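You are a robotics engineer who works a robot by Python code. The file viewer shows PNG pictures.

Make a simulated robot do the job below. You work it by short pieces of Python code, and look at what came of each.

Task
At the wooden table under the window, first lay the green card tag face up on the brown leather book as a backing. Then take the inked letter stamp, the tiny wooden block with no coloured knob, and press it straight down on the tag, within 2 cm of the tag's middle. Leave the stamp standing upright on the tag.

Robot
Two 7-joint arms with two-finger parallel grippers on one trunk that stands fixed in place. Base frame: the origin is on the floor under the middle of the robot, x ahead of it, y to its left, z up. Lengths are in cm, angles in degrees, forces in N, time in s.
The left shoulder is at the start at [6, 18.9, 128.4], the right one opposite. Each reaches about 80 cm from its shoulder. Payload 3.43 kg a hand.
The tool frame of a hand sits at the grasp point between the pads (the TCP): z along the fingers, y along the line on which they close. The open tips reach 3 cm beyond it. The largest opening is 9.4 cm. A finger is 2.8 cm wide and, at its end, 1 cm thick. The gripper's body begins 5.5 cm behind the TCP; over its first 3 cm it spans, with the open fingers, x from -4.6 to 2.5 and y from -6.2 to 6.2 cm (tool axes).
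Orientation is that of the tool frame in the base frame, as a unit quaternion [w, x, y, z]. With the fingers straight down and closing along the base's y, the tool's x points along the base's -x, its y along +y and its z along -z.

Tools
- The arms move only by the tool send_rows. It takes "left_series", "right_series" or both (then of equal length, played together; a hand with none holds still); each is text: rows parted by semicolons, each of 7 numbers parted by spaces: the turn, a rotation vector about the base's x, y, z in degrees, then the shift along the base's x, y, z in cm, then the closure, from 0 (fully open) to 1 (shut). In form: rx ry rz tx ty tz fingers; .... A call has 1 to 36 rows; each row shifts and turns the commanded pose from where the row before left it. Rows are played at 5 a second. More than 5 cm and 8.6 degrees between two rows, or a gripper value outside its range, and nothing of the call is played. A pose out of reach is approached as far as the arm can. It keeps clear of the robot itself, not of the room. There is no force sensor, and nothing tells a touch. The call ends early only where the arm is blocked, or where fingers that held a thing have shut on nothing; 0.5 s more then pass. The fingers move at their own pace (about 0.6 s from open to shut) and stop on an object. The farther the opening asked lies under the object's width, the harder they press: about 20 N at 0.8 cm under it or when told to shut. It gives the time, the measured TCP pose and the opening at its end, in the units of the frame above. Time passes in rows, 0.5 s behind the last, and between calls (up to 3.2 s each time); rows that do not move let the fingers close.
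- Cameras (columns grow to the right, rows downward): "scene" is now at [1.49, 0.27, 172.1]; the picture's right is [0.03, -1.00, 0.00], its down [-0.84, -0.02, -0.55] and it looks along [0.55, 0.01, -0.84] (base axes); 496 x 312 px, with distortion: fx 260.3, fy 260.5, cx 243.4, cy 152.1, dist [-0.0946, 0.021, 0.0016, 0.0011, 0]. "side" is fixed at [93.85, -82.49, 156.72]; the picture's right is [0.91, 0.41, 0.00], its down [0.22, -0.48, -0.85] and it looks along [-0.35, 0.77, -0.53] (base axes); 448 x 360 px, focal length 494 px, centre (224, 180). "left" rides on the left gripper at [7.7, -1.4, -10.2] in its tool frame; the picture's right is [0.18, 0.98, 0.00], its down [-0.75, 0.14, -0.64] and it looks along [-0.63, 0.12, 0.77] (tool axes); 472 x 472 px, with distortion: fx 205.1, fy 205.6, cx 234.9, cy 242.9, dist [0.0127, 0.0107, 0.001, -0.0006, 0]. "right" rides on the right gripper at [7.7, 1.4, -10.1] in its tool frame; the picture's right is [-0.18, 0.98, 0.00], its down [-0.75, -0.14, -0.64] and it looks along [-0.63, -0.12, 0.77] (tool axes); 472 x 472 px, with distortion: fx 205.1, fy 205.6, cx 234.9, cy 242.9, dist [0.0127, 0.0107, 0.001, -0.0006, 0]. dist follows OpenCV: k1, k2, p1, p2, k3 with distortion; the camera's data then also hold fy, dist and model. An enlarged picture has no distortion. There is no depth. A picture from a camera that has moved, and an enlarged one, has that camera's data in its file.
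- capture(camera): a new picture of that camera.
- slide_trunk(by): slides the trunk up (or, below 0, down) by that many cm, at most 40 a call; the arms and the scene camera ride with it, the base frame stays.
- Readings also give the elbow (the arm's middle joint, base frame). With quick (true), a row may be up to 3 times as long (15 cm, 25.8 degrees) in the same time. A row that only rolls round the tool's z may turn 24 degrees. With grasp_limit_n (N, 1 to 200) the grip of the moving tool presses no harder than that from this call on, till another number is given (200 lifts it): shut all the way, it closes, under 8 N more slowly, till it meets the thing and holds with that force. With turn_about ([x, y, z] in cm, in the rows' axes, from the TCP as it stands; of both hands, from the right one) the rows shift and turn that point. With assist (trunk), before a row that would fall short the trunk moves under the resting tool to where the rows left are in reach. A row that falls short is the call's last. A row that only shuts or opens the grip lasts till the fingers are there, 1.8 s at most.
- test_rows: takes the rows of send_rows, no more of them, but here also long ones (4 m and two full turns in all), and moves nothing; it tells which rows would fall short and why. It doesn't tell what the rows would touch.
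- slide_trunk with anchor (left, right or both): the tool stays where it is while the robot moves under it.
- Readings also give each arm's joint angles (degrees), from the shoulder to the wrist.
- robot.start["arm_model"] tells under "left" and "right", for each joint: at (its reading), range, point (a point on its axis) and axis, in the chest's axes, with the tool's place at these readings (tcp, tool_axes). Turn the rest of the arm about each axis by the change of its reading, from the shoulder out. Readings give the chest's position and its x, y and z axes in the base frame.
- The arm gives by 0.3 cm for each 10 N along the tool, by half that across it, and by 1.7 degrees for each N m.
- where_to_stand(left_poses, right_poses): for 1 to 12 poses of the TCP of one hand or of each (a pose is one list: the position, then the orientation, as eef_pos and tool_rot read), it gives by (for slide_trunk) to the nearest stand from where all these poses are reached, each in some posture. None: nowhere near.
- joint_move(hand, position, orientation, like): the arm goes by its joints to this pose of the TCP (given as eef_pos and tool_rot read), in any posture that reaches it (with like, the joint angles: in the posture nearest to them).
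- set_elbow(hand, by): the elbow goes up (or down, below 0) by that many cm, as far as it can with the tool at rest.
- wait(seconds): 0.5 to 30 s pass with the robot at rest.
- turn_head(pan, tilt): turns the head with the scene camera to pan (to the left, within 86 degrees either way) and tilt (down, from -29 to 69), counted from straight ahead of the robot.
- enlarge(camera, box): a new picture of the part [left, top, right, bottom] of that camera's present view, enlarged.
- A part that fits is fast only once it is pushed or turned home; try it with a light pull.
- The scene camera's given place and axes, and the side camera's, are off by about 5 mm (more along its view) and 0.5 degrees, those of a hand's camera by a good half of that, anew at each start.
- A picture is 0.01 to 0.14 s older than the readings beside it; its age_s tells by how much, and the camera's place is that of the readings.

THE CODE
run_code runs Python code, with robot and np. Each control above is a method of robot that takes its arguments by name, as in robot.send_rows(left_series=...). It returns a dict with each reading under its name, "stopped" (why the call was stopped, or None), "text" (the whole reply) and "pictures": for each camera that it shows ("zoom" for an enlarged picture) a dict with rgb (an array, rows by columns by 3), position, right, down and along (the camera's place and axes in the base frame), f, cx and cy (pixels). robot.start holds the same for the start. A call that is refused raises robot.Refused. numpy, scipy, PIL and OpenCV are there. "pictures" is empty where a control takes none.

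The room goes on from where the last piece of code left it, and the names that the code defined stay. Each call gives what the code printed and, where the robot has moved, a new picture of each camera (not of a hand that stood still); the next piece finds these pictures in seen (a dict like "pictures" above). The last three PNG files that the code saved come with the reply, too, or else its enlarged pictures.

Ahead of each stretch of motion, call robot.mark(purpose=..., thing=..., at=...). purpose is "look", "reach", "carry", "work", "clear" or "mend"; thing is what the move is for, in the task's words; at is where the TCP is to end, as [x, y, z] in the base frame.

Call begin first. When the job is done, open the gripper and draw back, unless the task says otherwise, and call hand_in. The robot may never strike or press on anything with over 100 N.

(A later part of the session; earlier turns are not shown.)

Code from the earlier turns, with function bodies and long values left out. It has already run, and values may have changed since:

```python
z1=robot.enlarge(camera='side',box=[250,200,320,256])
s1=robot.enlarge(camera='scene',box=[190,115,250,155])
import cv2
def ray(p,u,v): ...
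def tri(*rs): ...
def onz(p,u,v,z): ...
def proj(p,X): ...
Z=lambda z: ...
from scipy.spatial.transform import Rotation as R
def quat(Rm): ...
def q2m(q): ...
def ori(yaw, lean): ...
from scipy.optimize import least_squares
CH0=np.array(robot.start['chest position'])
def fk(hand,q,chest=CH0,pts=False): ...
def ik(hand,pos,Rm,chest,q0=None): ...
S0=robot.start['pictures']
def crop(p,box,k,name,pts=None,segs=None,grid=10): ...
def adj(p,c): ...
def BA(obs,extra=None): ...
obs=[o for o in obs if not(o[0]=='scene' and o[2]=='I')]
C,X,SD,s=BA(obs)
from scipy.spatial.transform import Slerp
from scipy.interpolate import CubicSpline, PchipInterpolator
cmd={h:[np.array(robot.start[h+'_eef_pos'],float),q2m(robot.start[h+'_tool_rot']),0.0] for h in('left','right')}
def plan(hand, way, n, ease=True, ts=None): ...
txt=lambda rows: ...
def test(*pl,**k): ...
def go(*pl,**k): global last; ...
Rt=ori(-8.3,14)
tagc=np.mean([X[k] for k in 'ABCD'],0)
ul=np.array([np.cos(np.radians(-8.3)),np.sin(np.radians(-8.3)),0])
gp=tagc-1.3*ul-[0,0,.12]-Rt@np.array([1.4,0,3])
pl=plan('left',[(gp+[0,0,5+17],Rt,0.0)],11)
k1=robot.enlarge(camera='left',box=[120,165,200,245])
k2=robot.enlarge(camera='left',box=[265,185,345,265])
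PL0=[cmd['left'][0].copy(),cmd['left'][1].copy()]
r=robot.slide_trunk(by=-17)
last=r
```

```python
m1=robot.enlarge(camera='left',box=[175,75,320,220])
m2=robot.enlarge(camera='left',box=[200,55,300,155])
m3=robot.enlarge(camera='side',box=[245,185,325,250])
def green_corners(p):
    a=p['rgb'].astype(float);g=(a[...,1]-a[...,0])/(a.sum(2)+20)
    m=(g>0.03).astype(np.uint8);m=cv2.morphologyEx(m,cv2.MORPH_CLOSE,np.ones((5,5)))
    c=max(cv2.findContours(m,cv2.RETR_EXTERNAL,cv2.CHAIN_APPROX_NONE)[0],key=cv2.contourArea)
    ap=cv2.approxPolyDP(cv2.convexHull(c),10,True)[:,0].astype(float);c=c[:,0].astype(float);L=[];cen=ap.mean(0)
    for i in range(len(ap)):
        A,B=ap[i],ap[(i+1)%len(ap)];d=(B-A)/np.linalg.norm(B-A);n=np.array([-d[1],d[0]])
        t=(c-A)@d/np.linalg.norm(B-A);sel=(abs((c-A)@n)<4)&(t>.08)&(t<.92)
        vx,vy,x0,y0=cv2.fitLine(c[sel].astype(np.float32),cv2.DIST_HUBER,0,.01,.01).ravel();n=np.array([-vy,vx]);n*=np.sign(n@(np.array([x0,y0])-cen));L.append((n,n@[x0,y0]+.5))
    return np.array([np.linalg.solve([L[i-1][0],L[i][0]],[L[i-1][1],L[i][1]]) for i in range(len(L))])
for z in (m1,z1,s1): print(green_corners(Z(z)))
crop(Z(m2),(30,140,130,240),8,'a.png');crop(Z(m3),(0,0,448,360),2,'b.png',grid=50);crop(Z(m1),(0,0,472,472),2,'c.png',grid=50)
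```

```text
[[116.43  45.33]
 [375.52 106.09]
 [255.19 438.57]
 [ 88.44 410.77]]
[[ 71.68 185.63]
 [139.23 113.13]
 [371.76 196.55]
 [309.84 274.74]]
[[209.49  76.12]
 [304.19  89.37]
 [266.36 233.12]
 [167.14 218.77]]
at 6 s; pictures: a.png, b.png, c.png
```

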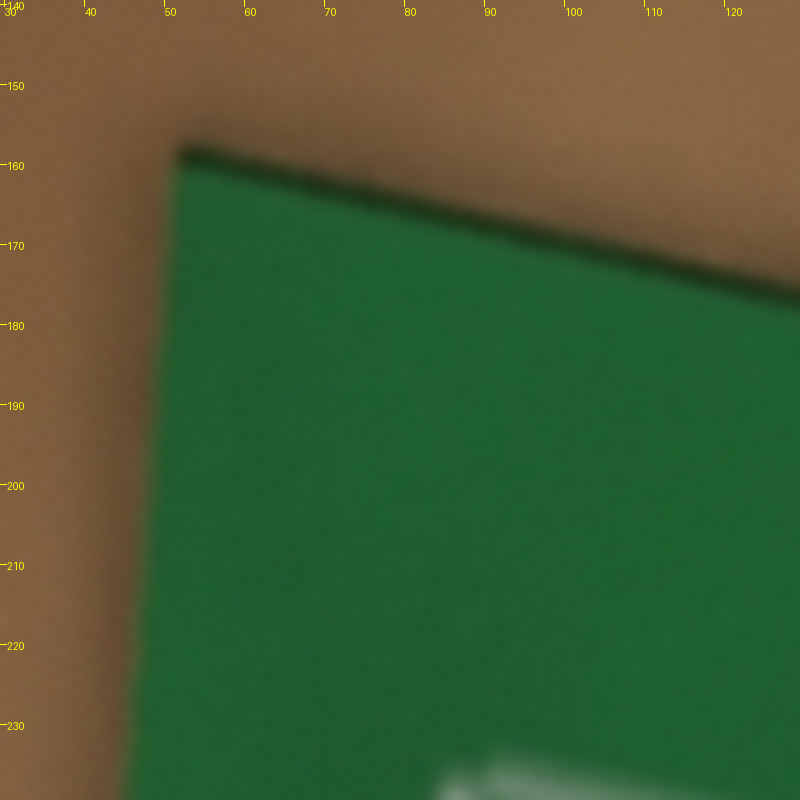

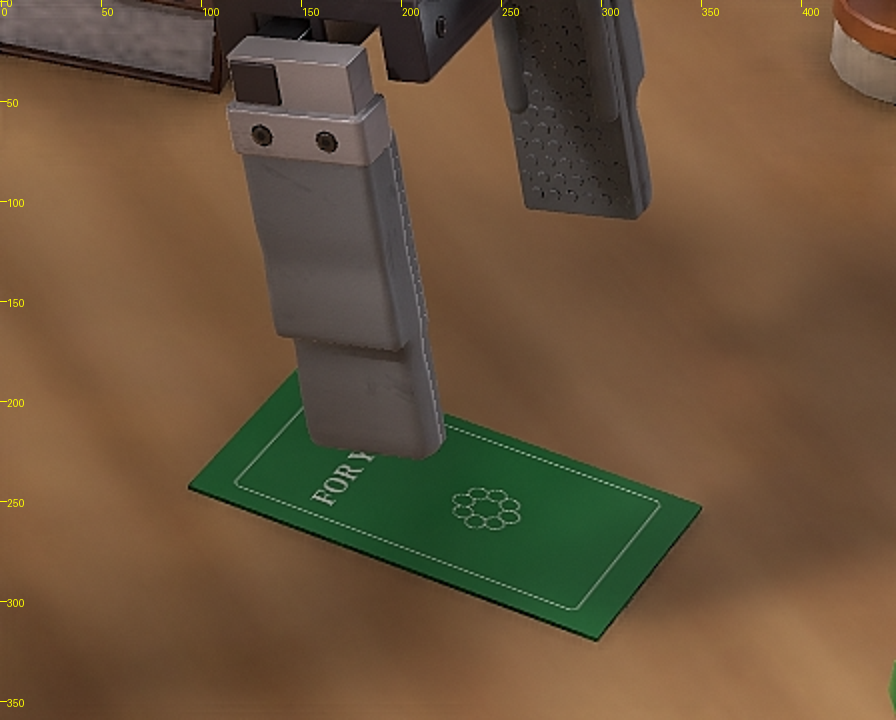

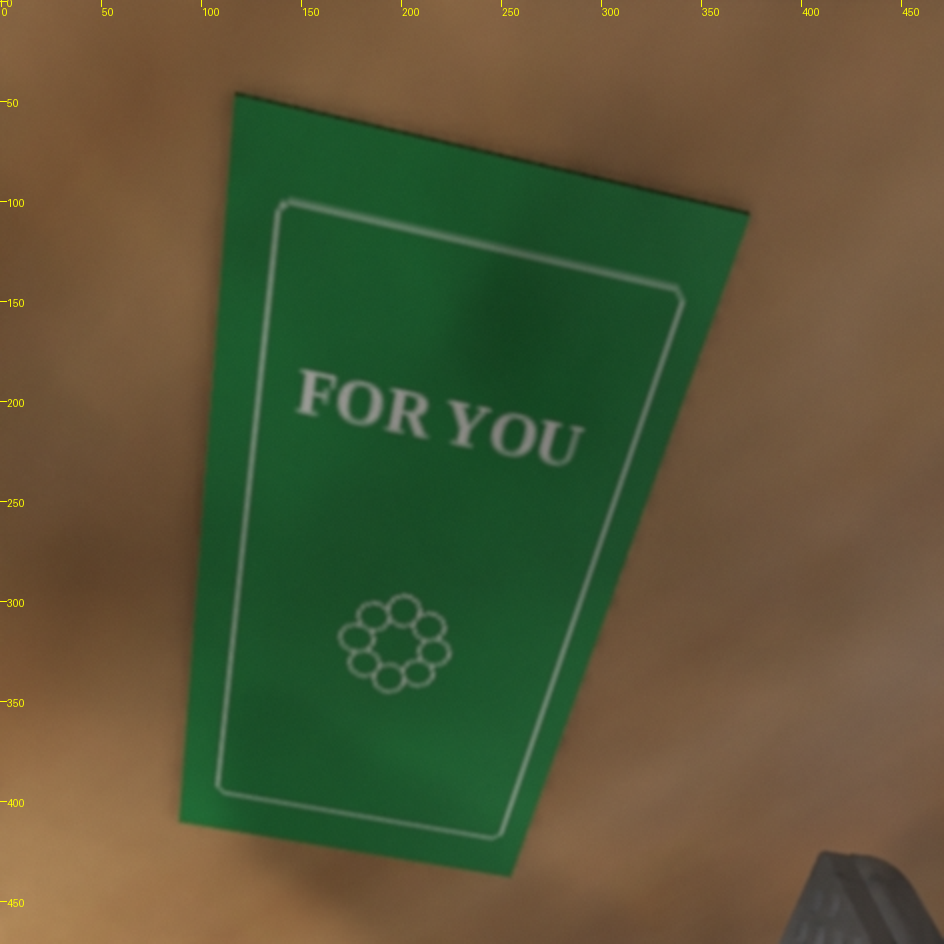

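```python
obs+=[('left',Z(m1),'B',117,47),('left',Z(m1),'A',374.5,107),('left',Z(m1),'D',255,437.7),('left',Z(m1),'C',89,410)]
PL1=[np.array(last['left_eef_pos']),q2m(last['left_tool_rot'])]
def extra(C,X):
    r=[]
    for k,sg,sx,uv in[(k1,-1,1,(279.5,108)),(k1,-1,-1,(284,309)),(k2,1,1,(213,125.5)),(k2,1,-1,(136,299))]:
        r+=list((proj(adj(Z(k),C['left']),PL0[0]+PL0[1]@np.array([sx*1.38,sg*4.71,3]))-uv)/3)
    for sx,uv in[(1,(262,104)),(-1,(317,109))]:
        r+=list((proj(adj(Z(m3),C['side']),PL1[0]+PL1[1]@np.array([sx*1.38,4.71,3]))-uv)/2.5)
    zs=np.array([X[k][2] for k in'ABCD']);r+=list((zs-zs.mean())/.02)
    return np.array(r)
C,X,SD,s=BA(obs,extra)
print(C);[print(n,X[n],SD[n]) for n in X];print(s.fun)
tagc=np.mean([X[k] for k in 'ABCD'],0);d=X['C']+X['D']-X['A']-X['B'];print(tagc,np.degrees(np.arctan2(d[1],d[0])),np.linalg.norm(d)/2,np.linalg.norm(X['A']-X['B']))
print(PL1[1].round(4).tolist(), np.degrees(R.from_matrix(PL1[1]@Rt.T).as_rotvec()))
for sg in(-1,1):print(PL1[0]+PL1[1]@np.array([1.38,sg*4.71,3]))
```

```text
{'side': array([-0.09, -0.14,  0.47,  0.12,  0.12, -0.1 ]), 'scene': array([-0.11,  0.24, -1.02, -0.44,  0.1 ,  0.09]), 'left': array([-0.04, -0.06, -0.06,  0.09,  0.01,  0.15]), 'right': array([ 0.07, -0.1 , -0.09,  0.02,  0.01, -0.18])}
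A [63.29 16.12 82.07] [0.05 0.04 0.08]
B [62.52 10.72 82.06] [0.05 0.04 0.08]
C [72.31  9.3  82.06] [0.08 0.05 0.08]
D [73.1  14.7  82.06] [0.08 0.05 0.08]
I [ 72.71 -12.71  83.33] [0.11 0.11 0.13]
P [42.69 24.65 84.33] [0.1  0.08 0.16]
Q [57.57 26.13 84.36] [0.11 0.09 0.13]
R [40.78 45.54 84.35] [0.12 0.18 0.22]
X [ 78.21 -12.18  86.57] [0.12 0.11 0.13]
[-0.22 -0.36  0.58  0.34  0.33 -0.28 -0.28  0.6  -1.27 -1.26  0.28  0.26
 -0.17 -0.25 -0.15  0.37  0.04  0.58  0.26 -0.38 -0.22  0.07  0.04 -0.71
  0.69  0.04  0.47 -0.07 -0.19  0.1  -0.09  0.15  0.64 -0.15  0.36 -0.27
 -0.19  0.29  0.36  0.14  0.73 -0.41 -0.69 -0.   -0.19  0.05 -0.01 -0.33
  0.06 -0.05 -0.05  0.39  0.11  0.18 -0.01  0.01 -1.3  -0.23 -0.38  0.84
 -0.7  -0.12 -0.32  0.61  0.01  0.01 -0.14 -0.02  0.03  0.39  0.07 -0.26
 -0.39  0.05  0.59 -0.2   0.24  0.13 -0.05  0.28  0.26 -0.32  0.34  0.4
 -0.15 -0.36 -0.53  0.19 -0.52 -0.63 -0.1  -0.35  0.13 -0.12 -0.03  0.01]
[67.81 12.71 82.06] -8.266789155768857 9.904997977585296 5.454192493316796
[[-0.9612, 0.1347, 0.2406], [0.1308, 0.9909, -0.0322], [-0.2427, 0.0005, -0.9701]] [ 0.02 -0.05  0.56]
[66.4   8.27 86.76]
[67.67 17.6  86.77]
at 6 s; pictures: none, as the robot has not moved
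```

```python
Rt=ori(-8.7,14)
pl=plan('left',[(cmd['left'][0]+[-0.1,-0.08,-4.5],Rt,0.27)],6)
go(pl,grasp_limit_n=5)
n1=robot.enlarge(camera='left',box=[150,110,320,280])
n2=robot.enlarge(camera='side',box=[250,195,320,251])
print(green_corners(Z(n1)))
crop(Z(n1),(0,0,472,472),2,'a.png',grid=50);crop(Z(n2),(0,0,448,360),2,'b.png',grid=50)
```

```text
t: 8.1
left_eef_pos: [67.53, 12.73, 85.69]
left_tool_rot: [0.122, 0.075, 0.99, -0.009]
left_finger_gap: 7.01
left_joint angles: [-5.4, 73.1, 3.4, 43.8, 1.1, 45.6, -3.9]
left_elbow: [37.21, 15.96, 116.19]
right_eef_pos: [42.41, -11.3, 94.12]
right_tool_rot: [-0.001, 0.0, 1.0, 0.0]
right_finger_gap: 9.43
right_joint angles: [-11.7, 16.9, 29.8, 98.3, -0.1, 35.0, 11.8]
right_elbow: [24.14, -14.98, 134.88]
left joints allow a turn about the tool's z of: [160.0, -170.0]
trunk travel left (down, up): [-68.6, 30.4]
chest position: [0.25, -0.07, 111.31]
chest axes: [[1.0, 0.0, -0.0024], [0.0, 1.0, 0.0], [0.0024, 0.0, 1.0]]
head pan, tilt: [1.5, 56.7] None
cmd {'left': array([67.41, 12.81, 85.49])}
[[145.02  38.29]
 [415.82  92.14]
 [293.07 373.78]
 [131.8  351.84]]
at 8 s; pictures: scene, left, side, a.png, b.png
```

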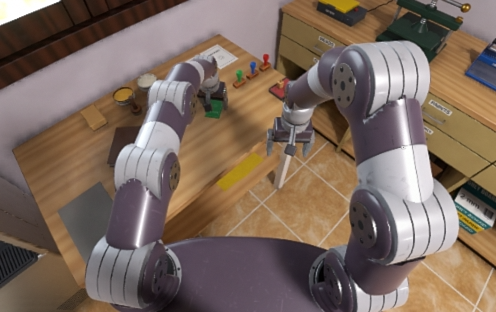

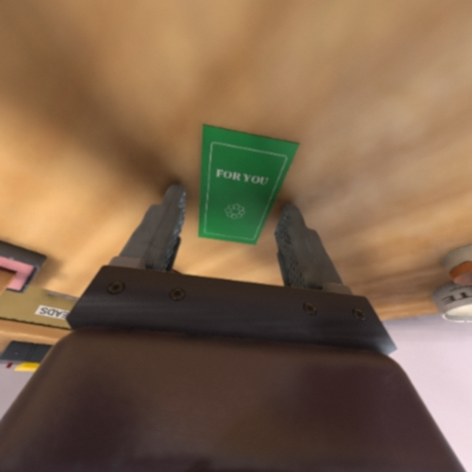

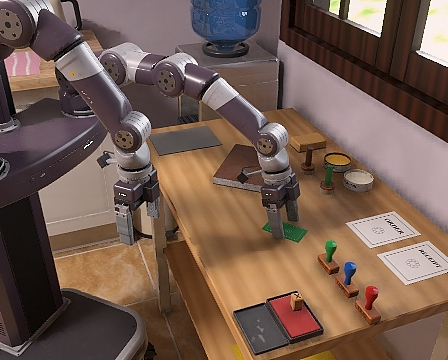

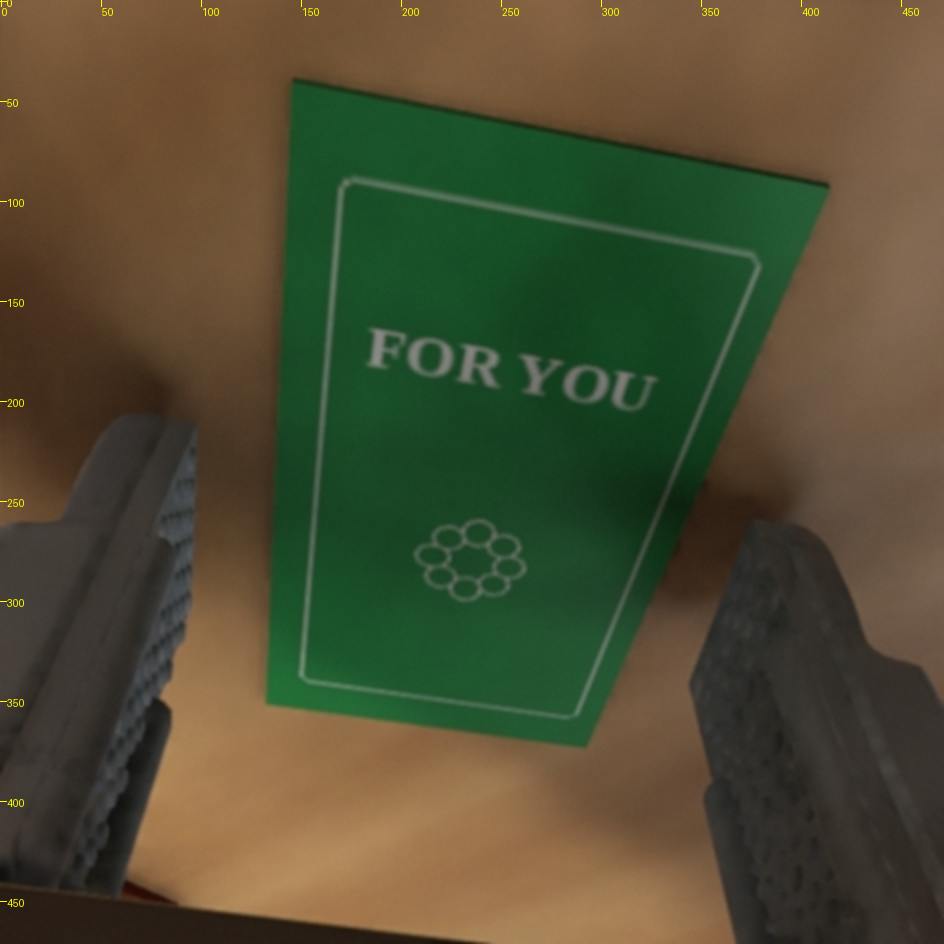

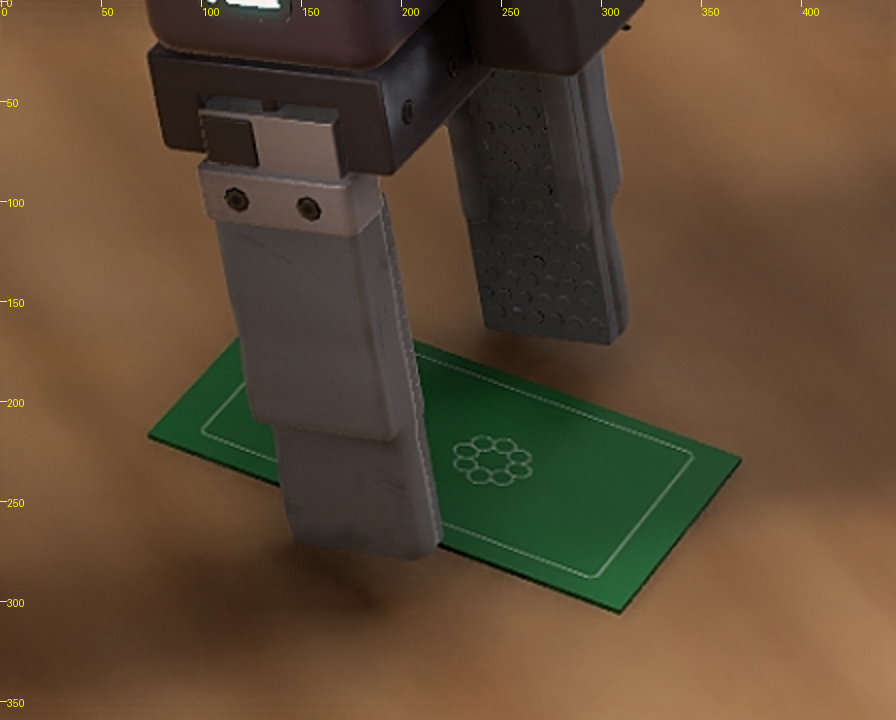

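```python
def pnp(p,uvs,Xs):
    f=lambda c:np.r_[np.concatenate([proj(adj(p,c),x)-uv for x,uv in zip(Xs,uvs)])/0.7,(c-C['left'])/[.3,.3,.3,.15,.15,.15]]
    s=least_squares(f,C['left']);return s.x,s.fun
def tool_from_cam(p,c,rd):
    # true tool pose given the camera's true pose (c) and mount correction C['left']
    a=adj(p,C['left']);b=adj(p,c);M=lambda q:np.array([q['right'],q['down'],q['along']]).T
    dR=M(b)@np.linalg.inv(M(a));return b['position']+dR@(rd[0]-a['position']),dR@rd[1]
PL2=[np.array(last['left_eef_pos']),q2m(last['left_tool_rot'])]
for z,uvs,rd,g in[(m1,[(117,47),(374.5,107),(255,437.7),(89,410)],PL1,4.71),(n1,[(145.6,40.3),(414.6,93.6),(292.8,373),(132.4,351.2)],PL2,3.5)]:
    c,res=pnp(Z(z),uvs,[X[k] for k in 'BADC']);P,Rr=tool_from_cam(Z(z),c,rd);print(P,res)
    for sg in(-1,1):
        t=P+Rr@np.array([1.38,sg*g,3]);print(t,proj(adj(Z(z),c),t),proj(adj(Z(n2 if z is n1 else m3),C['side']),t))
print(tri(ray(adj(Z(n1),c),376,258),ray(adj(Z(n2),C['side']),242,163.5)),tri(ray(adj(Z(n1),c),344,341),ray(adj(Z(n2),C['side']),305,172)))
```

```text
[67.63 12.86 90.06] [-0.38  0.37  0.44 -0.1   0.06 -0.31 -0.11 -0.12 -0.01  0.13 -0.12  0.33
  0.19 -0.23]
[66.39  8.27 86.81] [-17.97 348.86] [165.52 208.14]
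[67.65 17.61 86.81] [416.5  420.65] [260.4  101.45]
[67.46 12.63 85.61] [-0.18  0.35  0.35 -0.1  -0.11  0.04 -0.18 -0.49 -0.3  -0.32 -0.01  0.4
 -0.11  0.14]
[66.33  9.27 82.36] [ 99.65 208.63] [156.89 257.32]
[67.39 16.19 82.36] [374.52 255.38] [240.23 164.42]
(array([67.44, 16.23, 82.39]), [np.float64(0.004299633691673054), np.float64(0.0042996336916734474)]) (array([70.08, 15.83, 83.04]), [np.float64(0.0011069505877613853), np.float64(0.0011069505877649224)])
at 8 s; pictures: none, as the robot has not moved
```

```python
pl=plan('left',[(cmd['left'][0]+[0.03,0.1,-0.47],Rt,0.27)],2)
go(pl)
def meas():
    n1=robot.enlarge(camera='left',box=[150,110,320,280])
    uv=green_corners(Z(n1));print(uv)
    ref=np.array([(145.6,40.3),(414.6,93.6),(292.8,373),(132.4,351.2)]);raw=np.array([[145.02,38.29],[415.82,92.14],[293.07,373.78],[131.8,351.84]])
    uv=np.array([uv[np.argmin(np.linalg.norm(uv-r,axis=1))] for r in ref])+ref-raw
    rd=[np.array(last['left_eef_pos']),q2m(last['left_tool_rot'])]
    c,res=pnp(Z(n1),uv,[X[k] for k in 'BADC']);P,Rr=tool_from_cam(Z(n1),c,rd);print(P,res)
    for sg in(-1,1): print(P+Rr@np.array([1.38,sg*last['left_finger_gap']/2,3]))
    n2=robot.enlarge(camera='side',box=[250,195,320,251])
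    crop(Z(n1),(0,0,472,472),2,'a.png',grid=50);crop(Z(n2),(0,0,448,360),2,'b.png',grid=50)
    return n1,n2
o1,o2=meas()
```

```text
t: 8.7
left_eef_pos: [67.47, 12.88, 85.32]
left_tool_rot: [0.122, 0.075, 0.99, -0.009]
left_finger_gap: 7.01
left_joint angles: [-5.3, 73.9, 3.2, 43.2, 1.1, 45.6, -4.0]
left_elbow: [37.37, 15.7, 115.8]
right_eef_pos: [42.39, -11.29, 94.13]
right_tool_rot: [-0.001, 0.0, 1.0, 0.0]
right_finger_gap: 9.43
right_joint angles: [-11.7, 16.9, 29.8, 98.3, -0.1, 35.0, 11.8]
right_elbow: [24.14, -14.98, 134.88]
left joints allow a turn about the tool's z of: [160.0, -170.0]
trunk travel left (down, up): [-68.6, 30.4]
chest position: [0.22, -0.05, 111.32]
chest axes: [[1.0, 0.0001, -0.0021], [-0.0001, 1.0, -0.0001], [0.0021, 0.0001, 1.0]]
head pan, tilt: [1.5, 56.7] None
cmd {'left': array([67.44, 12.91, 85.02])}
[[137.18  46.86]
 [413.81 101.49]
 [290.38 382.87]
 [127.01 361.02]]
[67.53 12.87 85.15] [-0.12  0.42  0.3  -0.19 -0.1   0.1  -0.19 -0.54  0.   -0.3   0.48  0.36
 -0.05  0.11]
[66.39  9.5  81.91]
[67.45 16.43 81.91]
at 9 s; pictures: scene, left, side, a.png, b.png
```

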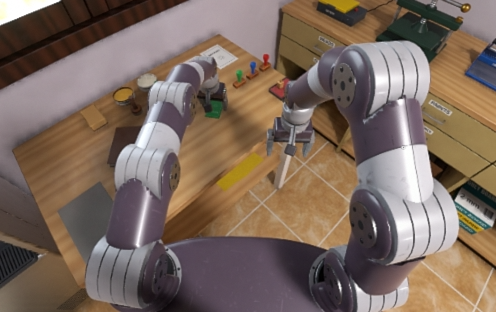

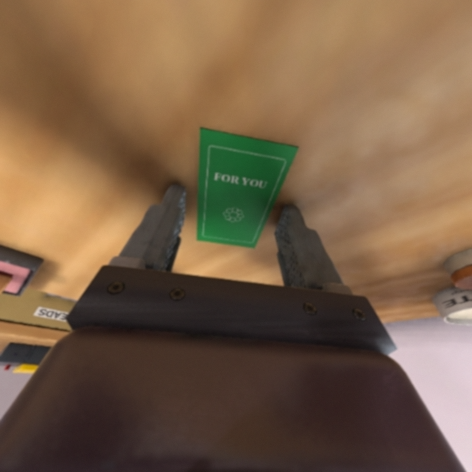

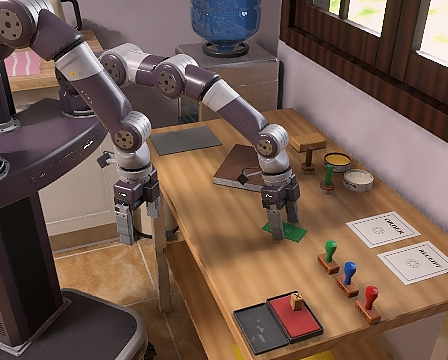

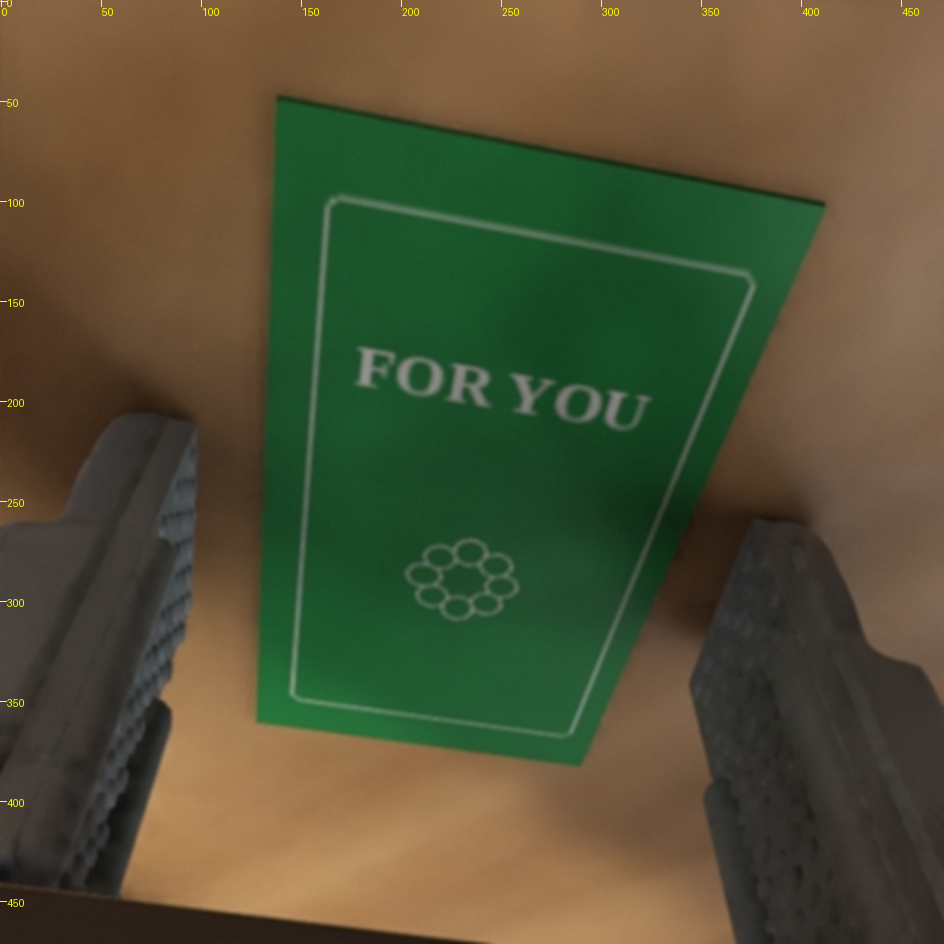

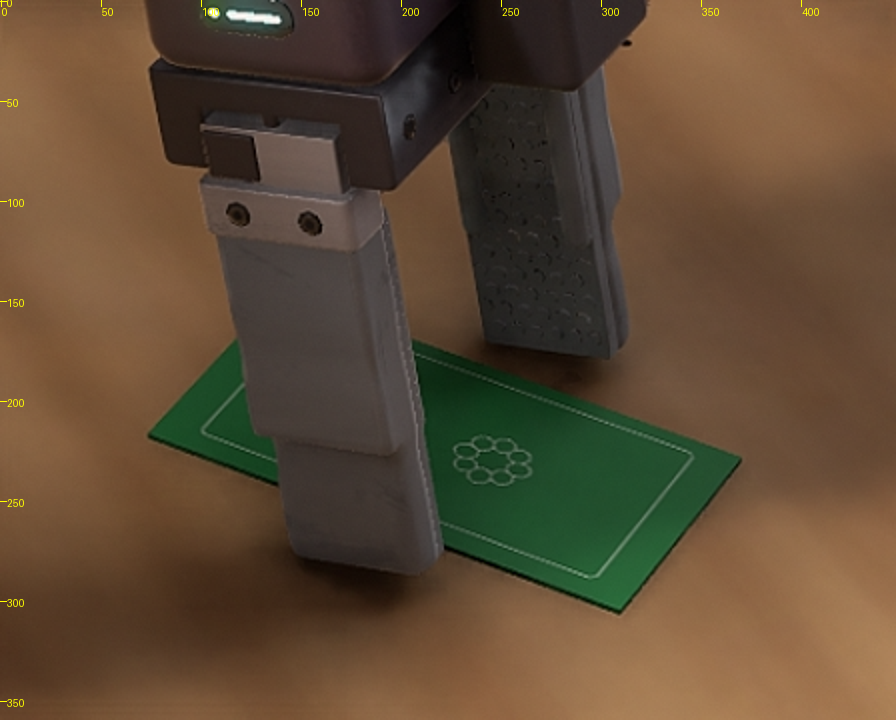

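```python
def rowsplan(hand,rows):
    rows=np.array(rows,float);P,Rr,g=cmd[hand];P=P.copy()
    for r in rows: P=P+r[3:6];Rr=R.from_rotvec(np.radians(r[:3])).as_matrix()@Rr
    return dict(hand=hand,rows=rows,end=[P,Rr,rows[-1,6]])
go(rowsplan('left',[[0,0,0,0,0,-0.05,1],[0,0,0,0,0,0,1]]),grasp_limit_n=5)
o1=robot.enlarge(camera='left',box=[150,110,320,280]);o2=robot.enlarge(camera='side',box=[250,195,320,251])
print(green_corners(Z(o1)))
```

```text
t: 10.5
left_eef_pos: [67.49, 12.85, 85.32]
left_tool_rot: [0.122, 0.075, 0.99, -0.009]
left_finger_gap: 5.52
left_joint angles: [-5.4, 74.0, 3.1, 43.0, 1.1, 45.8, -4.0]
left_elbow: [37.28, 15.8, 116.04]
right_eef_pos: [42.4, -11.31, 94.12]
right_tool_rot: [-0.001, 0.0, 1.0, 0.0]
right_finger_gap: 9.43
right_joint angles: [-11.7, 17.0, 29.8, 98.2, -0.1, 35.0, 11.8]
right_elbow: [24.14, -14.98, 134.88]
left joints allow a turn about the tool's z of: [160.0, -170.0]
trunk travel left (down, up): [-68.6, 30.4]
chest position: [0.22, -0.07, 111.31]
chest axes: [[1.0, 0.0, -0.002], [0.0, 1.0, 0.0], [0.002, 0.0, 1.0]]
head pan, tilt: [1.5, 56.7] None
cmd {'left': array([67.44, 12.91, 84.97])}
[[140.24  46.53]
 [414.18 102.45]
 [288.59 382.92]
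 [125.93 360.52]
 [129.4  171.9 ]]
at 11 s; pictures: scene, left, side, 047_zoom.png, 048_zoom.png
```

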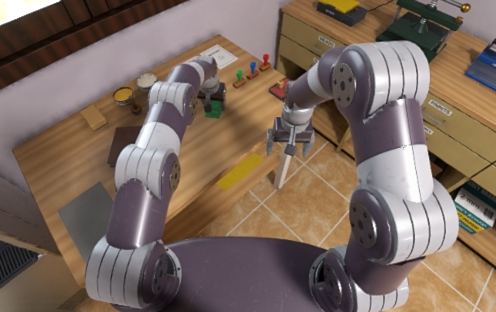

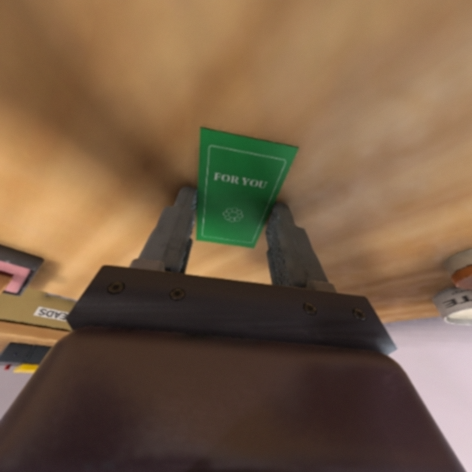

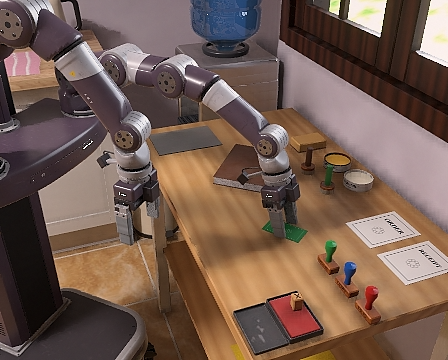

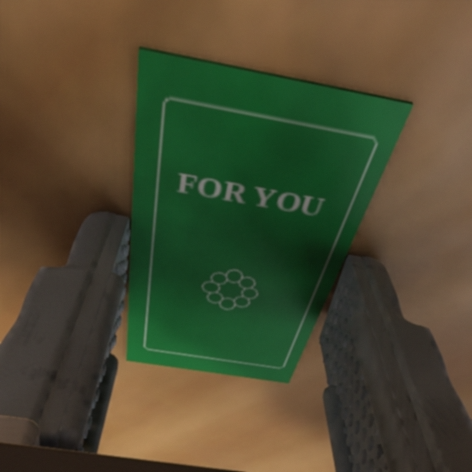

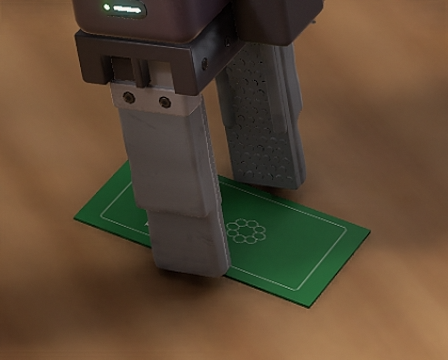

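```python
ps=adj(S0['side'],C['side'])
print('brushes',onz(ps,328,190,82),onz(ps,307,171,82),'stamps',onz(ps,328,267,82.5),onz(ps,347,290,82.5),onz(ps,368,315,82.5))
Rb=ori(5.3,14);dR=Rb@Rt.T
tagT=np.array([49.4,33.8,84.35+0.1])
placeP=tagT+dR@(cmd['left'][0]-tagc)+[0,0,0.06];print(placeP)
robot.mark(purpose='carry',thing='green card tag',at=[float(x) for x in placeP])
graspP=cmd['left'][0].copy()
go(plan('left',[(graspP+[-0.1,0.1,2.0],Rt,1)],4))
o1=robot.enlarge(camera='left',box=[150,110,320,280]);o2=robot.enlarge(camera='side',box=[250,195,320,251])
print(green_corners(Z(o1)))
```

```text
brushes [73.12 34.89 82.  ] [64.94 42.5  82.  ] stamps [80.94  3.16 82.5 ] [86.32 -2.23 82.5 ] [91.59 -7.43 82.5 ]
[49.   33.91 87.41]
t: 11.6
left_eef_pos: [67.42, 12.93, 87.12]
left_tool_rot: [0.122, 0.075, 0.99, -0.009]
left_finger_gap: 5.52
left_joint angles: [-5.3, 70.9, 3.5, 45.1, 1.1, 46.3, -4.1]
left_elbow: [37.25, 16.06, 117.52]
right_eef_pos: [42.41, -11.3, 94.11]
right_tool_rot: [-0.001, 0.0, 1.0, 0.0]
right_finger_gap: 9.43
right_joint angles: [-11.7, 16.9, 29.8, 98.3, -0.1, 35.0, 11.8]
right_elbow: [24.14, -14.98, 134.88]
left joints allow a turn about the tool's z of: [160.0, -170.0]
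trunk travel left (down, up): [-68.6, 30.4]
chest position: [0.25, -0.07, 111.31]
chest axes: [[1.0, 0.0, -0.0023], [0.0, 1.0, 0.0], [0.0023, 0.0, 1.0]]
head pan, tilt: [1.5, 56.7] None
cmd {'left': array([67.34, 13.01, 86.97])}
[[138.77  45.09]
 [414.55 102.12]
 [287.94 382.78]
 [127.66 361.07]
 [124.6  300.34]]
at 12 s; pictures: scene, left, side, 051_zoom.png, 052_zoom.png
```

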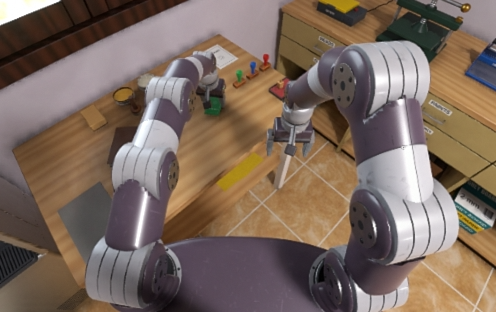

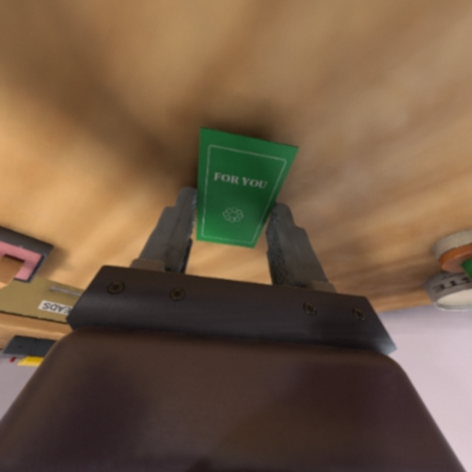

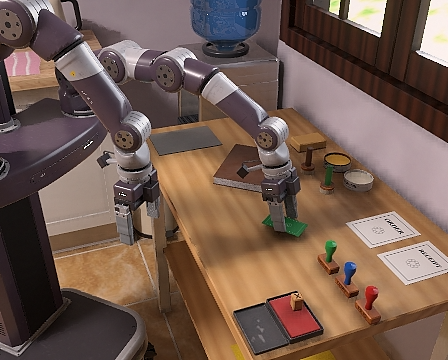

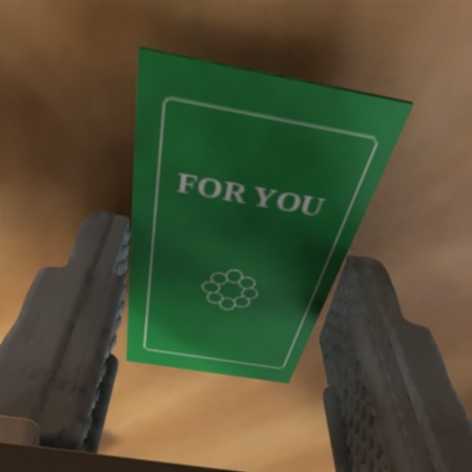

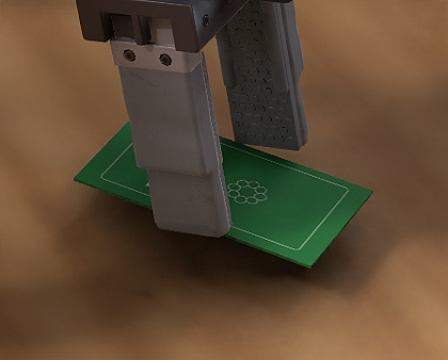

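```python
pl=plan('left',[(np.array([64,16.5,89.8]),ori(-5.5,14),1),(np.array([52,30.5,89.9]),ori(3,14),1),(placeP+[0,0,0.6],Rb,1)],16)
print(np.abs(pl['rows']).max(0))
r=test(pl)
if 'every row is in reach' in r['text']:
    go(pl)
    q1=robot.enlarge(camera='left',box=[40,20,460,330]);q2=robot.enlarge(camera='side',box=[205,135,290,203])
    crop(Z(q1),(0,0,472,472),2,'a.png',grid=50);crop(Z(q2),(0,0,448,360),2,'b.png',grid=50)
```

```text
[0.   0.   1.04 1.5  1.79 0.91 1.  ]
every row is in reach
t: 15.6
left_eef_pos: [49.01, 33.99, 87.88]
left_tool_rot: [0.122, -0.047, 0.991, 0.004]
left_finger_gap: 5.52
left_joint angles: [21.2, 32.9, 26.9, 90.3, 14.0, 16.8, -28.8]
left_elbow: [28.49, 27.69, 129.79]
right_eef_pos: [42.32, -11.23, 94.22]
right_tool_rot: [-0.001, 0.0, 1.0, -0.001]
right_finger_gap: 9.43
right_joint angles: [-11.7, 17.1, 29.7, 98.1, 0.0, 35.1, 11.7]
right_elbow: [24.14, -14.98, 134.88]
left joints allow a turn about the tool's z of: [140.0, -200.0]
trunk travel left (down, up): [-68.6, 30.4]
chest position: [0.17, 0.16, 111.33]
chest axes: [[1.0, 0.0, -0.0018], [0.0, 1.0, -0.0007], [0.0018, 0.0007, 1.0]]
head pan, tilt: [1.5, 56.7] None
cmd {'left': array([49.  , 33.91, 88.01])}
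at 16 s; pictures: scene, left, side, a.png, b.png
```

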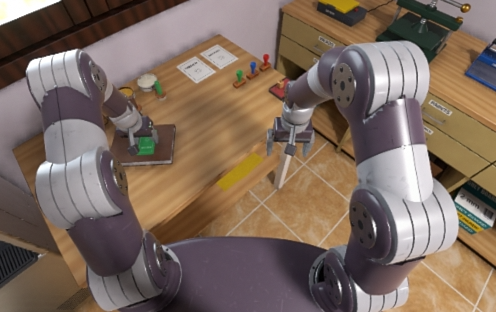

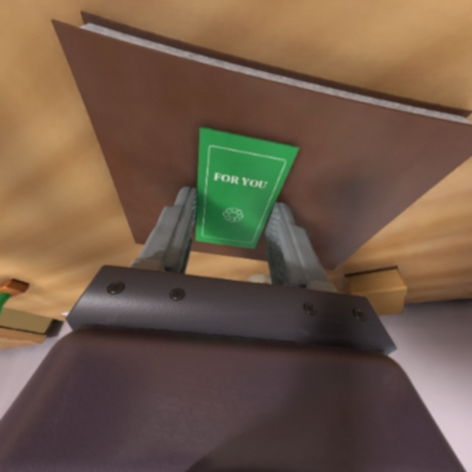

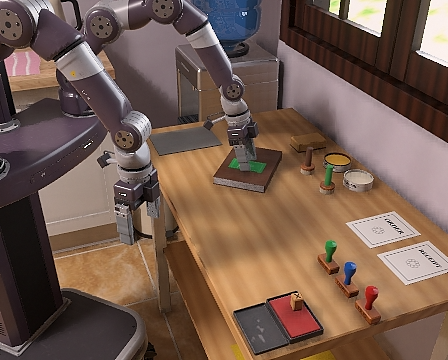

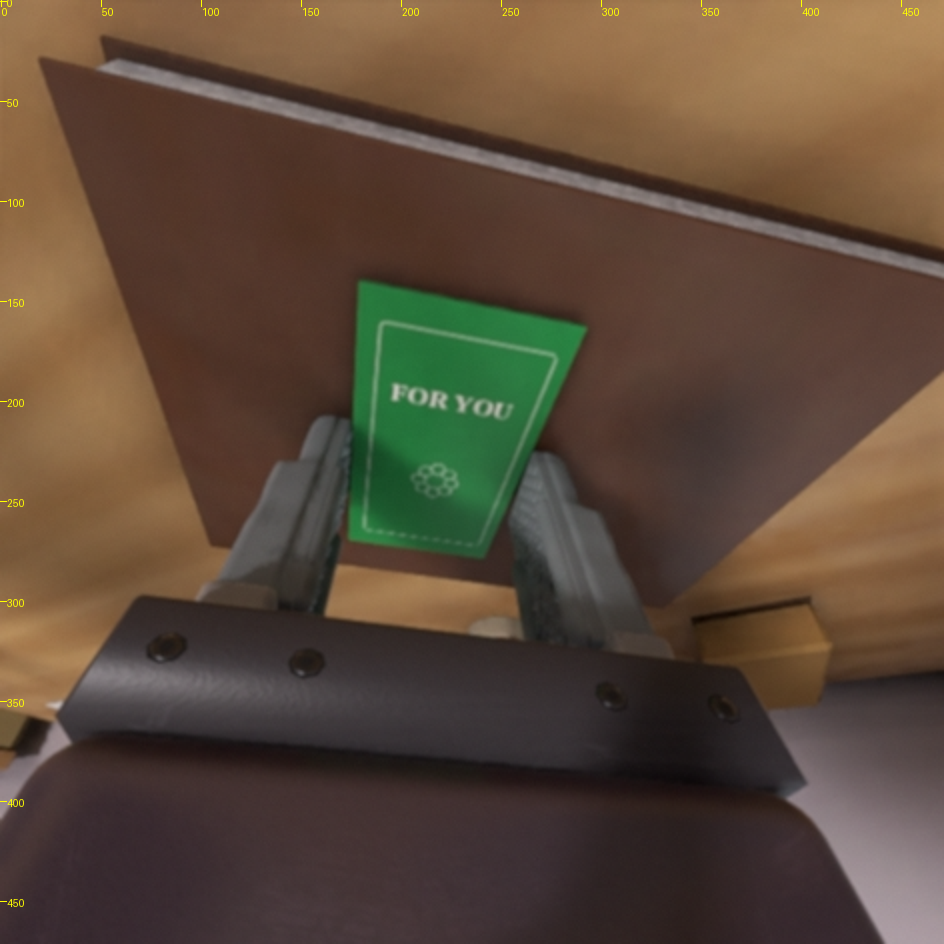

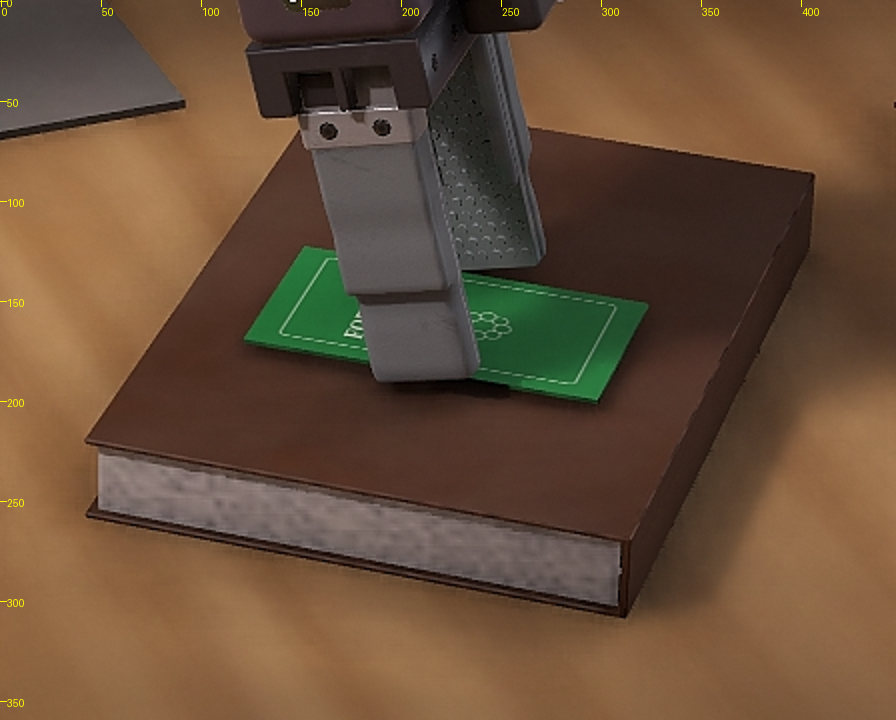

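```python
a=adj(Z(q1),C['left']);b=adj(Z(q2),C['side'])
for n,u,v in[('B',(178.5,139.5),(122,168.5)),('A',(293,162.5),(152,122.5)),('C',(173.7,269),(299,199)),('D',(242,278),(324,151.5)),('P',(19,27.5),(42.5,219)),('Q',(104,272),(314,269)),('S',(331,303),(407,86))]:
    print(n,tri(ray(a,*u),ray(b,*v)))
# stamp grasp study
CH=np.array(last['chest position'])
stop=X['X']
Rz180=np.diag([-1.,-1,1])
for dz in (0,-6,-10):
  for flip in (0,1):
    for lean in (45,48,52,56,60):
        Rm=ori(35.5,lean)@(Rz180 if flip else np.eye(3));p=stop-[0,0,1.2]-2.2*Rm[:,2]
        out=[]
        for q0 in ([3,80,0,30,45,40,-65+180*flip],[3,80,0,40,-120,-35,100-180*flip]):
            q,e=ik('right',p,Rm,CH+[0,0,dz],q0);out+=[q.round(0),round(e,2)]
        print(dz,flip,lean,*out,'cam',p+Rm@[7.7,1.4,-10.1])
```

```text
B (array([44.6 , 30.81, 84.74]), [np.float64(0.034876574623901924), np.float64(0.034876574623898295)])
A (array([44.07, 36.27, 84.71]), [np.float64(0.02042103932687495), np.float64(0.02042103932689041)])
C (array([54.56, 31.74, 84.73]), [np.float64(0.04284257894277201), np.float64(0.04284257894277246)])
D (array([54.01, 37.26, 84.66]), [np.float64(0.01653321662053873), np.float64(0.016533216620563947)])
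P (array([42.62, 24.85, 84.34]), [np.float64(0.01113815998168577), np.float64(0.011138159981697987)])
Q (array([57.49, 26.08, 84.33]), [np.float64(0.05187615292901144), np.float64(0.05187615292902347)])
S (array([55.63, 46.91, 84.33]), [np.float64(0.05751673084487132), np.float64(0.05751673084486719)])
0 0 45 [  3. 100. -12.  20.  40.  42. -61.] 0.58 [   3.  100.  -12.   20. -140.  -42.  119.] 0.57 cam [ 65.88 -19.25  88.62]
0 0 48 [  3. 100. -12.  20.  45.  41. -66.] 0.15 [   3.  100.  -12.   20. -135.  -41.  114.] 0.15 cam [ 65.76 -19.34  87.88]
0 0 52 [  4.  91.   2.  20.  57.  37. -77.] 0.0 [   4.   93.   -5.   28. -121.  -35.   99.] 0.0 cam [ 65.64 -19.42  86.87]
0 0 56 [  4.  88.  12.  12.  64.  36. -83.] 0.0 [   4.   89.    1.   29. -109.  -34.   87.] 0.0 cam [ 65.59 -19.46  85.86]
0 0 60 [  5.  91.  17.   2.  67.  38. -85.] 0.0 [   5.   87.    9.   25. -100.  -35.   79.] 0.0 cam [ 65.59 -19.46  84.85]
0 1 45 [  3. 100. -12.  20.  40.  42. 119.] 0.58 [   3.  100.  -12.   20. -140.  -42.  -61.] 0.58 cam [ 76.37 -15.21  99.51]
0 1 48 [  3. 100. -12.  20.  45.  41. 114.] 0.16 [   3.  100.  -12.   20. -135.  -41.  -66.] 0.16 cam [ 75.77 -15.64  99.32]
0 1 52 [  4.  91.   2.  20.  56.  37. 103.] 0.0 [   4.   93.   -5.   28. -121.  -35.  -81.] 0.0 cam [ 74.99 -16.2   99.01]
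0 1 56 [ 4. 88. 12. 12. 64. 36. 97.] 0.0 [   4.   89.    1.   29. -109.  -34.  -93.] 0.0 cam [ 74.22 -16.74  98.63]
0 1 60 [ 5. 91. 17.  2. 67. 38. 95.] 0.0 [   5.   87.    9.   25. -100.  -35. -101.] 0.0 cam [ 73.48 -17.27  98.19]
-6 0 45 [  3.  90.  -9.  22.  38.  45. -58.] 0.0 [   3.   91.  -11.   23. -142.  -45.  122.] 0.0 cam [ 65.88 -19.25  88.62]
-6 0 48 [  3.  82.  -0.  28.  47.  40. -68.] 0.0 [   3.   84.   -6.   33. -132.  -39.  111.] 0.0 cam [ 65.76 -19.34  87.88]
-6 0 52 [  4.  77.   8.  28.  57.  36. -78.] 0.0 [   4.   80.   -2.   37. -120.  -35.   99.] 0.0 cam [ 65.64 -19.42  86.87]
-6 0 56 [  4.  73.  18.  23.  65.  36. -85.] 0.0 [   4.   77.    4.   38. -109.  -34.   88.] 0.0 cam [ 65.59 -19.46  85.86]
-6 0 60 [  5.  72.  28.  13.  70.  37. -89.] 0.0 [   5.   74.   11.   35. -100.  -35.   79.] 0.0 cam [ 65.59 -19.46  84.85]
-6 1 45 [  3.  91.  -9.  22.  38.  46. 122.] 0.0 [   3.   91.  -11.   23. -142.  -45.  -58.] 0.0 cam [ 76.37 -15.21  99.51]
-6 1 48 [  3.  82.  -0.  28.  47.  40. 113.] 0.0 [   3.   84.   -6.   33. -132.  -39.  -69.] 0.0 cam [ 75.77 -15.64  99.32]
-6 1 52 [  4.  77.   8.  28.  57.  37. 102.] 0.0 [   4.   80.   -2.   37. -120.  -35.  -81.] 0.0 cam [ 74.99 -16.2   99.01]
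-6 1 56 [ 4. 73. 18. 23. 65. 36. 95.] 0.0 [   4.   77.    4.   38. -109.  -34.  -92.] 0.0 cam [ 74.22 -16.74  98.63]
-6 1 60 [ 5. 72. 28. 13. 70. 37. 91.] 0.0 [   5.   74.   11.   35. -100.  -35. -101.] 0.0 cam [ 73.48 -17.27  98.19]
-10 0 45 [  3.  84.  -7.  25.  37.  47. -56.] 0.0 [   3.   85.  -10.   27. -143.  -46.  123.] 0.0 cam [ 65.88 -19.25  88.62]
-10 0 48 [  3.  77.  -1.  31.  45.  41. -65.] 0.0 [   3.   79.   -6.   35. -134.  -41.  114.] 0.0 cam [ 65.76 -19.34  87.88]
-10 0 52 [  4.  72.   7.  33.  55.  38. -75.] 0.0 [   4.   75.   -3.   40. -123.  -37.  102.] 0.0 cam [ 65.64 -19.42  86.87]
-10 0 56 [  4.  68.  16.  30.  64.  36. -84.] 0.0 [   4.   72.    2.   42. -112.  -35.   91.] 0.0 cam [ 65.59 -19.46  85.86]
-10 0 60 [  5.  65.  26.  22.  71.  37. -89.] 0.0 [   5.   69.    9.   41. -102.  -35.   81.] 0.0 cam [ 65.59 -19.46  84.85]
-10 1 45 [  3.  84.  -7.  25.  37.  47. 124.] 0.0 [   3.   85.  -10.   27. -143.  -46.  -57.] 0.0 cam [ 76.37 -15.21  99.51]
-10 1 48 [  3.  77.  -1.  31.  45.  41. 115.] 0.0 [   3.   79.   -6.   35. -134.  -41.  -66.] 0.0 cam [ 75.77 -15.64  99.32]
-10 1 52 [  4.  72.   7.  33.  55.  38. 105.] 0.0 [   4.   75.   -3.   40. -123.  -37.  -77.] 0.0 cam [ 74.99 -16.2   99.01]
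-10 1 56 [ 4. 68. 16. 30. 64. 36. 96.] 0.0 [   4.   72.    2.   42. -112.  -35.  -89.] 0.0 cam [ 74.22 -16.74  98.63]
-10 1 60 [ 5. 65. 26. 22. 71. 37. 91.] 0.0 [   5.   69.    9.   41. -102.  -35.  -99.] 0.0 cam [ 73.48 -17.27  98.19]
at 16 s; pictures: none, as the robot has not moved
```

```python
go(rowsplan('left',[[0,0,0,0,0,-0.18,1],[0,0,0,0,0,-0.09,1]]))
park=np.array([33,47,101.])
robot.mark(purpose='clear',thing='green card tag',at=[float(x) for x in park])
go(rowsplan('left',[[0,0,0,0,0,0,0.25]]))
pl=plan('left',[(cmd['left'][0]+[-0.5,0,4.5],Rb,0.2),(park,ori(5.3,8),0)],10);print(np.abs(pl['rows']).max(0))
r=test(pl)
if 'every row is in reach' in r['text'] and last['left_finger_gap']>6.3:
    go(pl)
    t1=robot.enlarge(camera='side',box=[205,135,290,203]);t2=robot.enlarge(camera='scene',box=[100,115,190,172])
    print(green_corners(Z(t1)),green_corners(Z(t2)))
```

```text
t: 16.3
left_eef_pos: [49.0, 33.88, 87.79]
left_tool_rot: [0.123, -0.047, 0.991, 0.004]
left_finger_gap: 5.52
left_joint angles: [21.0, 33.0, 27.0, 90.3, 14.0, 16.5, -28.7]
left_elbow: [28.53, 27.68, 129.63]
right_eef_pos: [42.32, -11.23, 94.22]
right_tool_rot: [-0.001, 0.0, 1.0, -0.001]
right_finger_gap: 9.43
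right_joint angles: [-11.7, 17.1, 29.7, 98.1, 0.0, 35.1, 11.7]
right_elbow: [24.14, -14.98, 134.88]
left joints allow a turn about the tool's z of: [140.0, -200.0]
trunk travel left (down, up): [-68.6, 30.4]
chest position: [0.17, 0.15, 111.33]
chest axes: [[1.0, 0.0, -0.0018], [0.0, 1.0, -0.0007], [0.0018, 0.0007, 1.0]]
head pan, tilt: [1.5, 56.7] None
cmd {'left': array([49.  , 33.91, 87.74])}
t: 16.9
left_eef_pos: [48.94, 33.92, 87.78]
left_tool_rot: [0.122, -0.047, 0.991, 0.004]
left_finger_gap: 7.08
left_joint angles: [21.1, 33.1, 27.0, 90.2, 14.0, 16.6, -28.8]
left_elbow: [28.53, 27.68, 129.63]
right_eef_pos: [42.32, -11.23, 94.22]
right_tool_rot: [-0.001, 0.0, 1.0, -0.001]
right_finger_gap: 9.43
right_joint angles: [-11.7, 17.1, 29.7, 98.1, 0.0, 35.1, 11.7]
right_elbow: [24.14, -14.98, 134.88]
left joints allow a turn about the tool's z of: [140.0, -200.0]
trunk travel left (down, up): [-68.6, 30.4]
chest position: [0.17, 0.16, 111.33]
chest axes: [[1.0, 0.0, -0.0018], [0.0, 1.0, -0.0007], [0.0018, 0.0007, 1.0]]
head pan, tilt: [1.5, 56.7] None
cmd {'left': array([49.  , 33.91, 87.74])}
[0.08 0.89 0.   2.72 2.46 2.26 0.23]
every row is in reach
t: 19.4
left_eef_pos: [33.04, 46.93, 100.95]
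left_tool_rot: [0.072, -0.046, 0.996, 0.002]
left_finger_gap: 9.39
left_joint angles: [49.2, 12.8, 21.0, 101.3, 9.3, 39.3, -51.0]
left_elbow: [16.04, 30.18, 138.09]
right_eef_pos: [42.33, -11.19, 94.22]
right_tool_rot: [-0.001, 0.0, 1.0, -0.001]
right_finger_gap: 9.43
right_joint angles: [-11.7, 17.3, 29.7, 97.9, 0.0, 35.2, 11.7]
right_elbow: [24.28, -15.19, 134.73]
left joints allow a turn about the tool's z of: [120.0, -220.0]
trunk travel left (down, up): [-68.6, 30.4]
chest position: [0.04, 0.09, 111.31]
chest axes: [[1.0, -0.0001, -0.0011], [0.0001, 1.0, -0.0011], [0.0011, 0.0011, 1.0]]
head pan, tilt: [1.5, 56.7] None
cmd {'left': array([ 33.,  47., 101.])}
[[118.52 174.93]
 [150.64 125.91]
 [324.27 155.6 ]
 [297.46 206.28]] [[322.33  83.98]
 [303.17 214.95]
 [210.35 220.14]
 [235.24  88.54]]
at 19 s; pictures: scene, left, side, 063_zoom.png, 064_zoom.png
```

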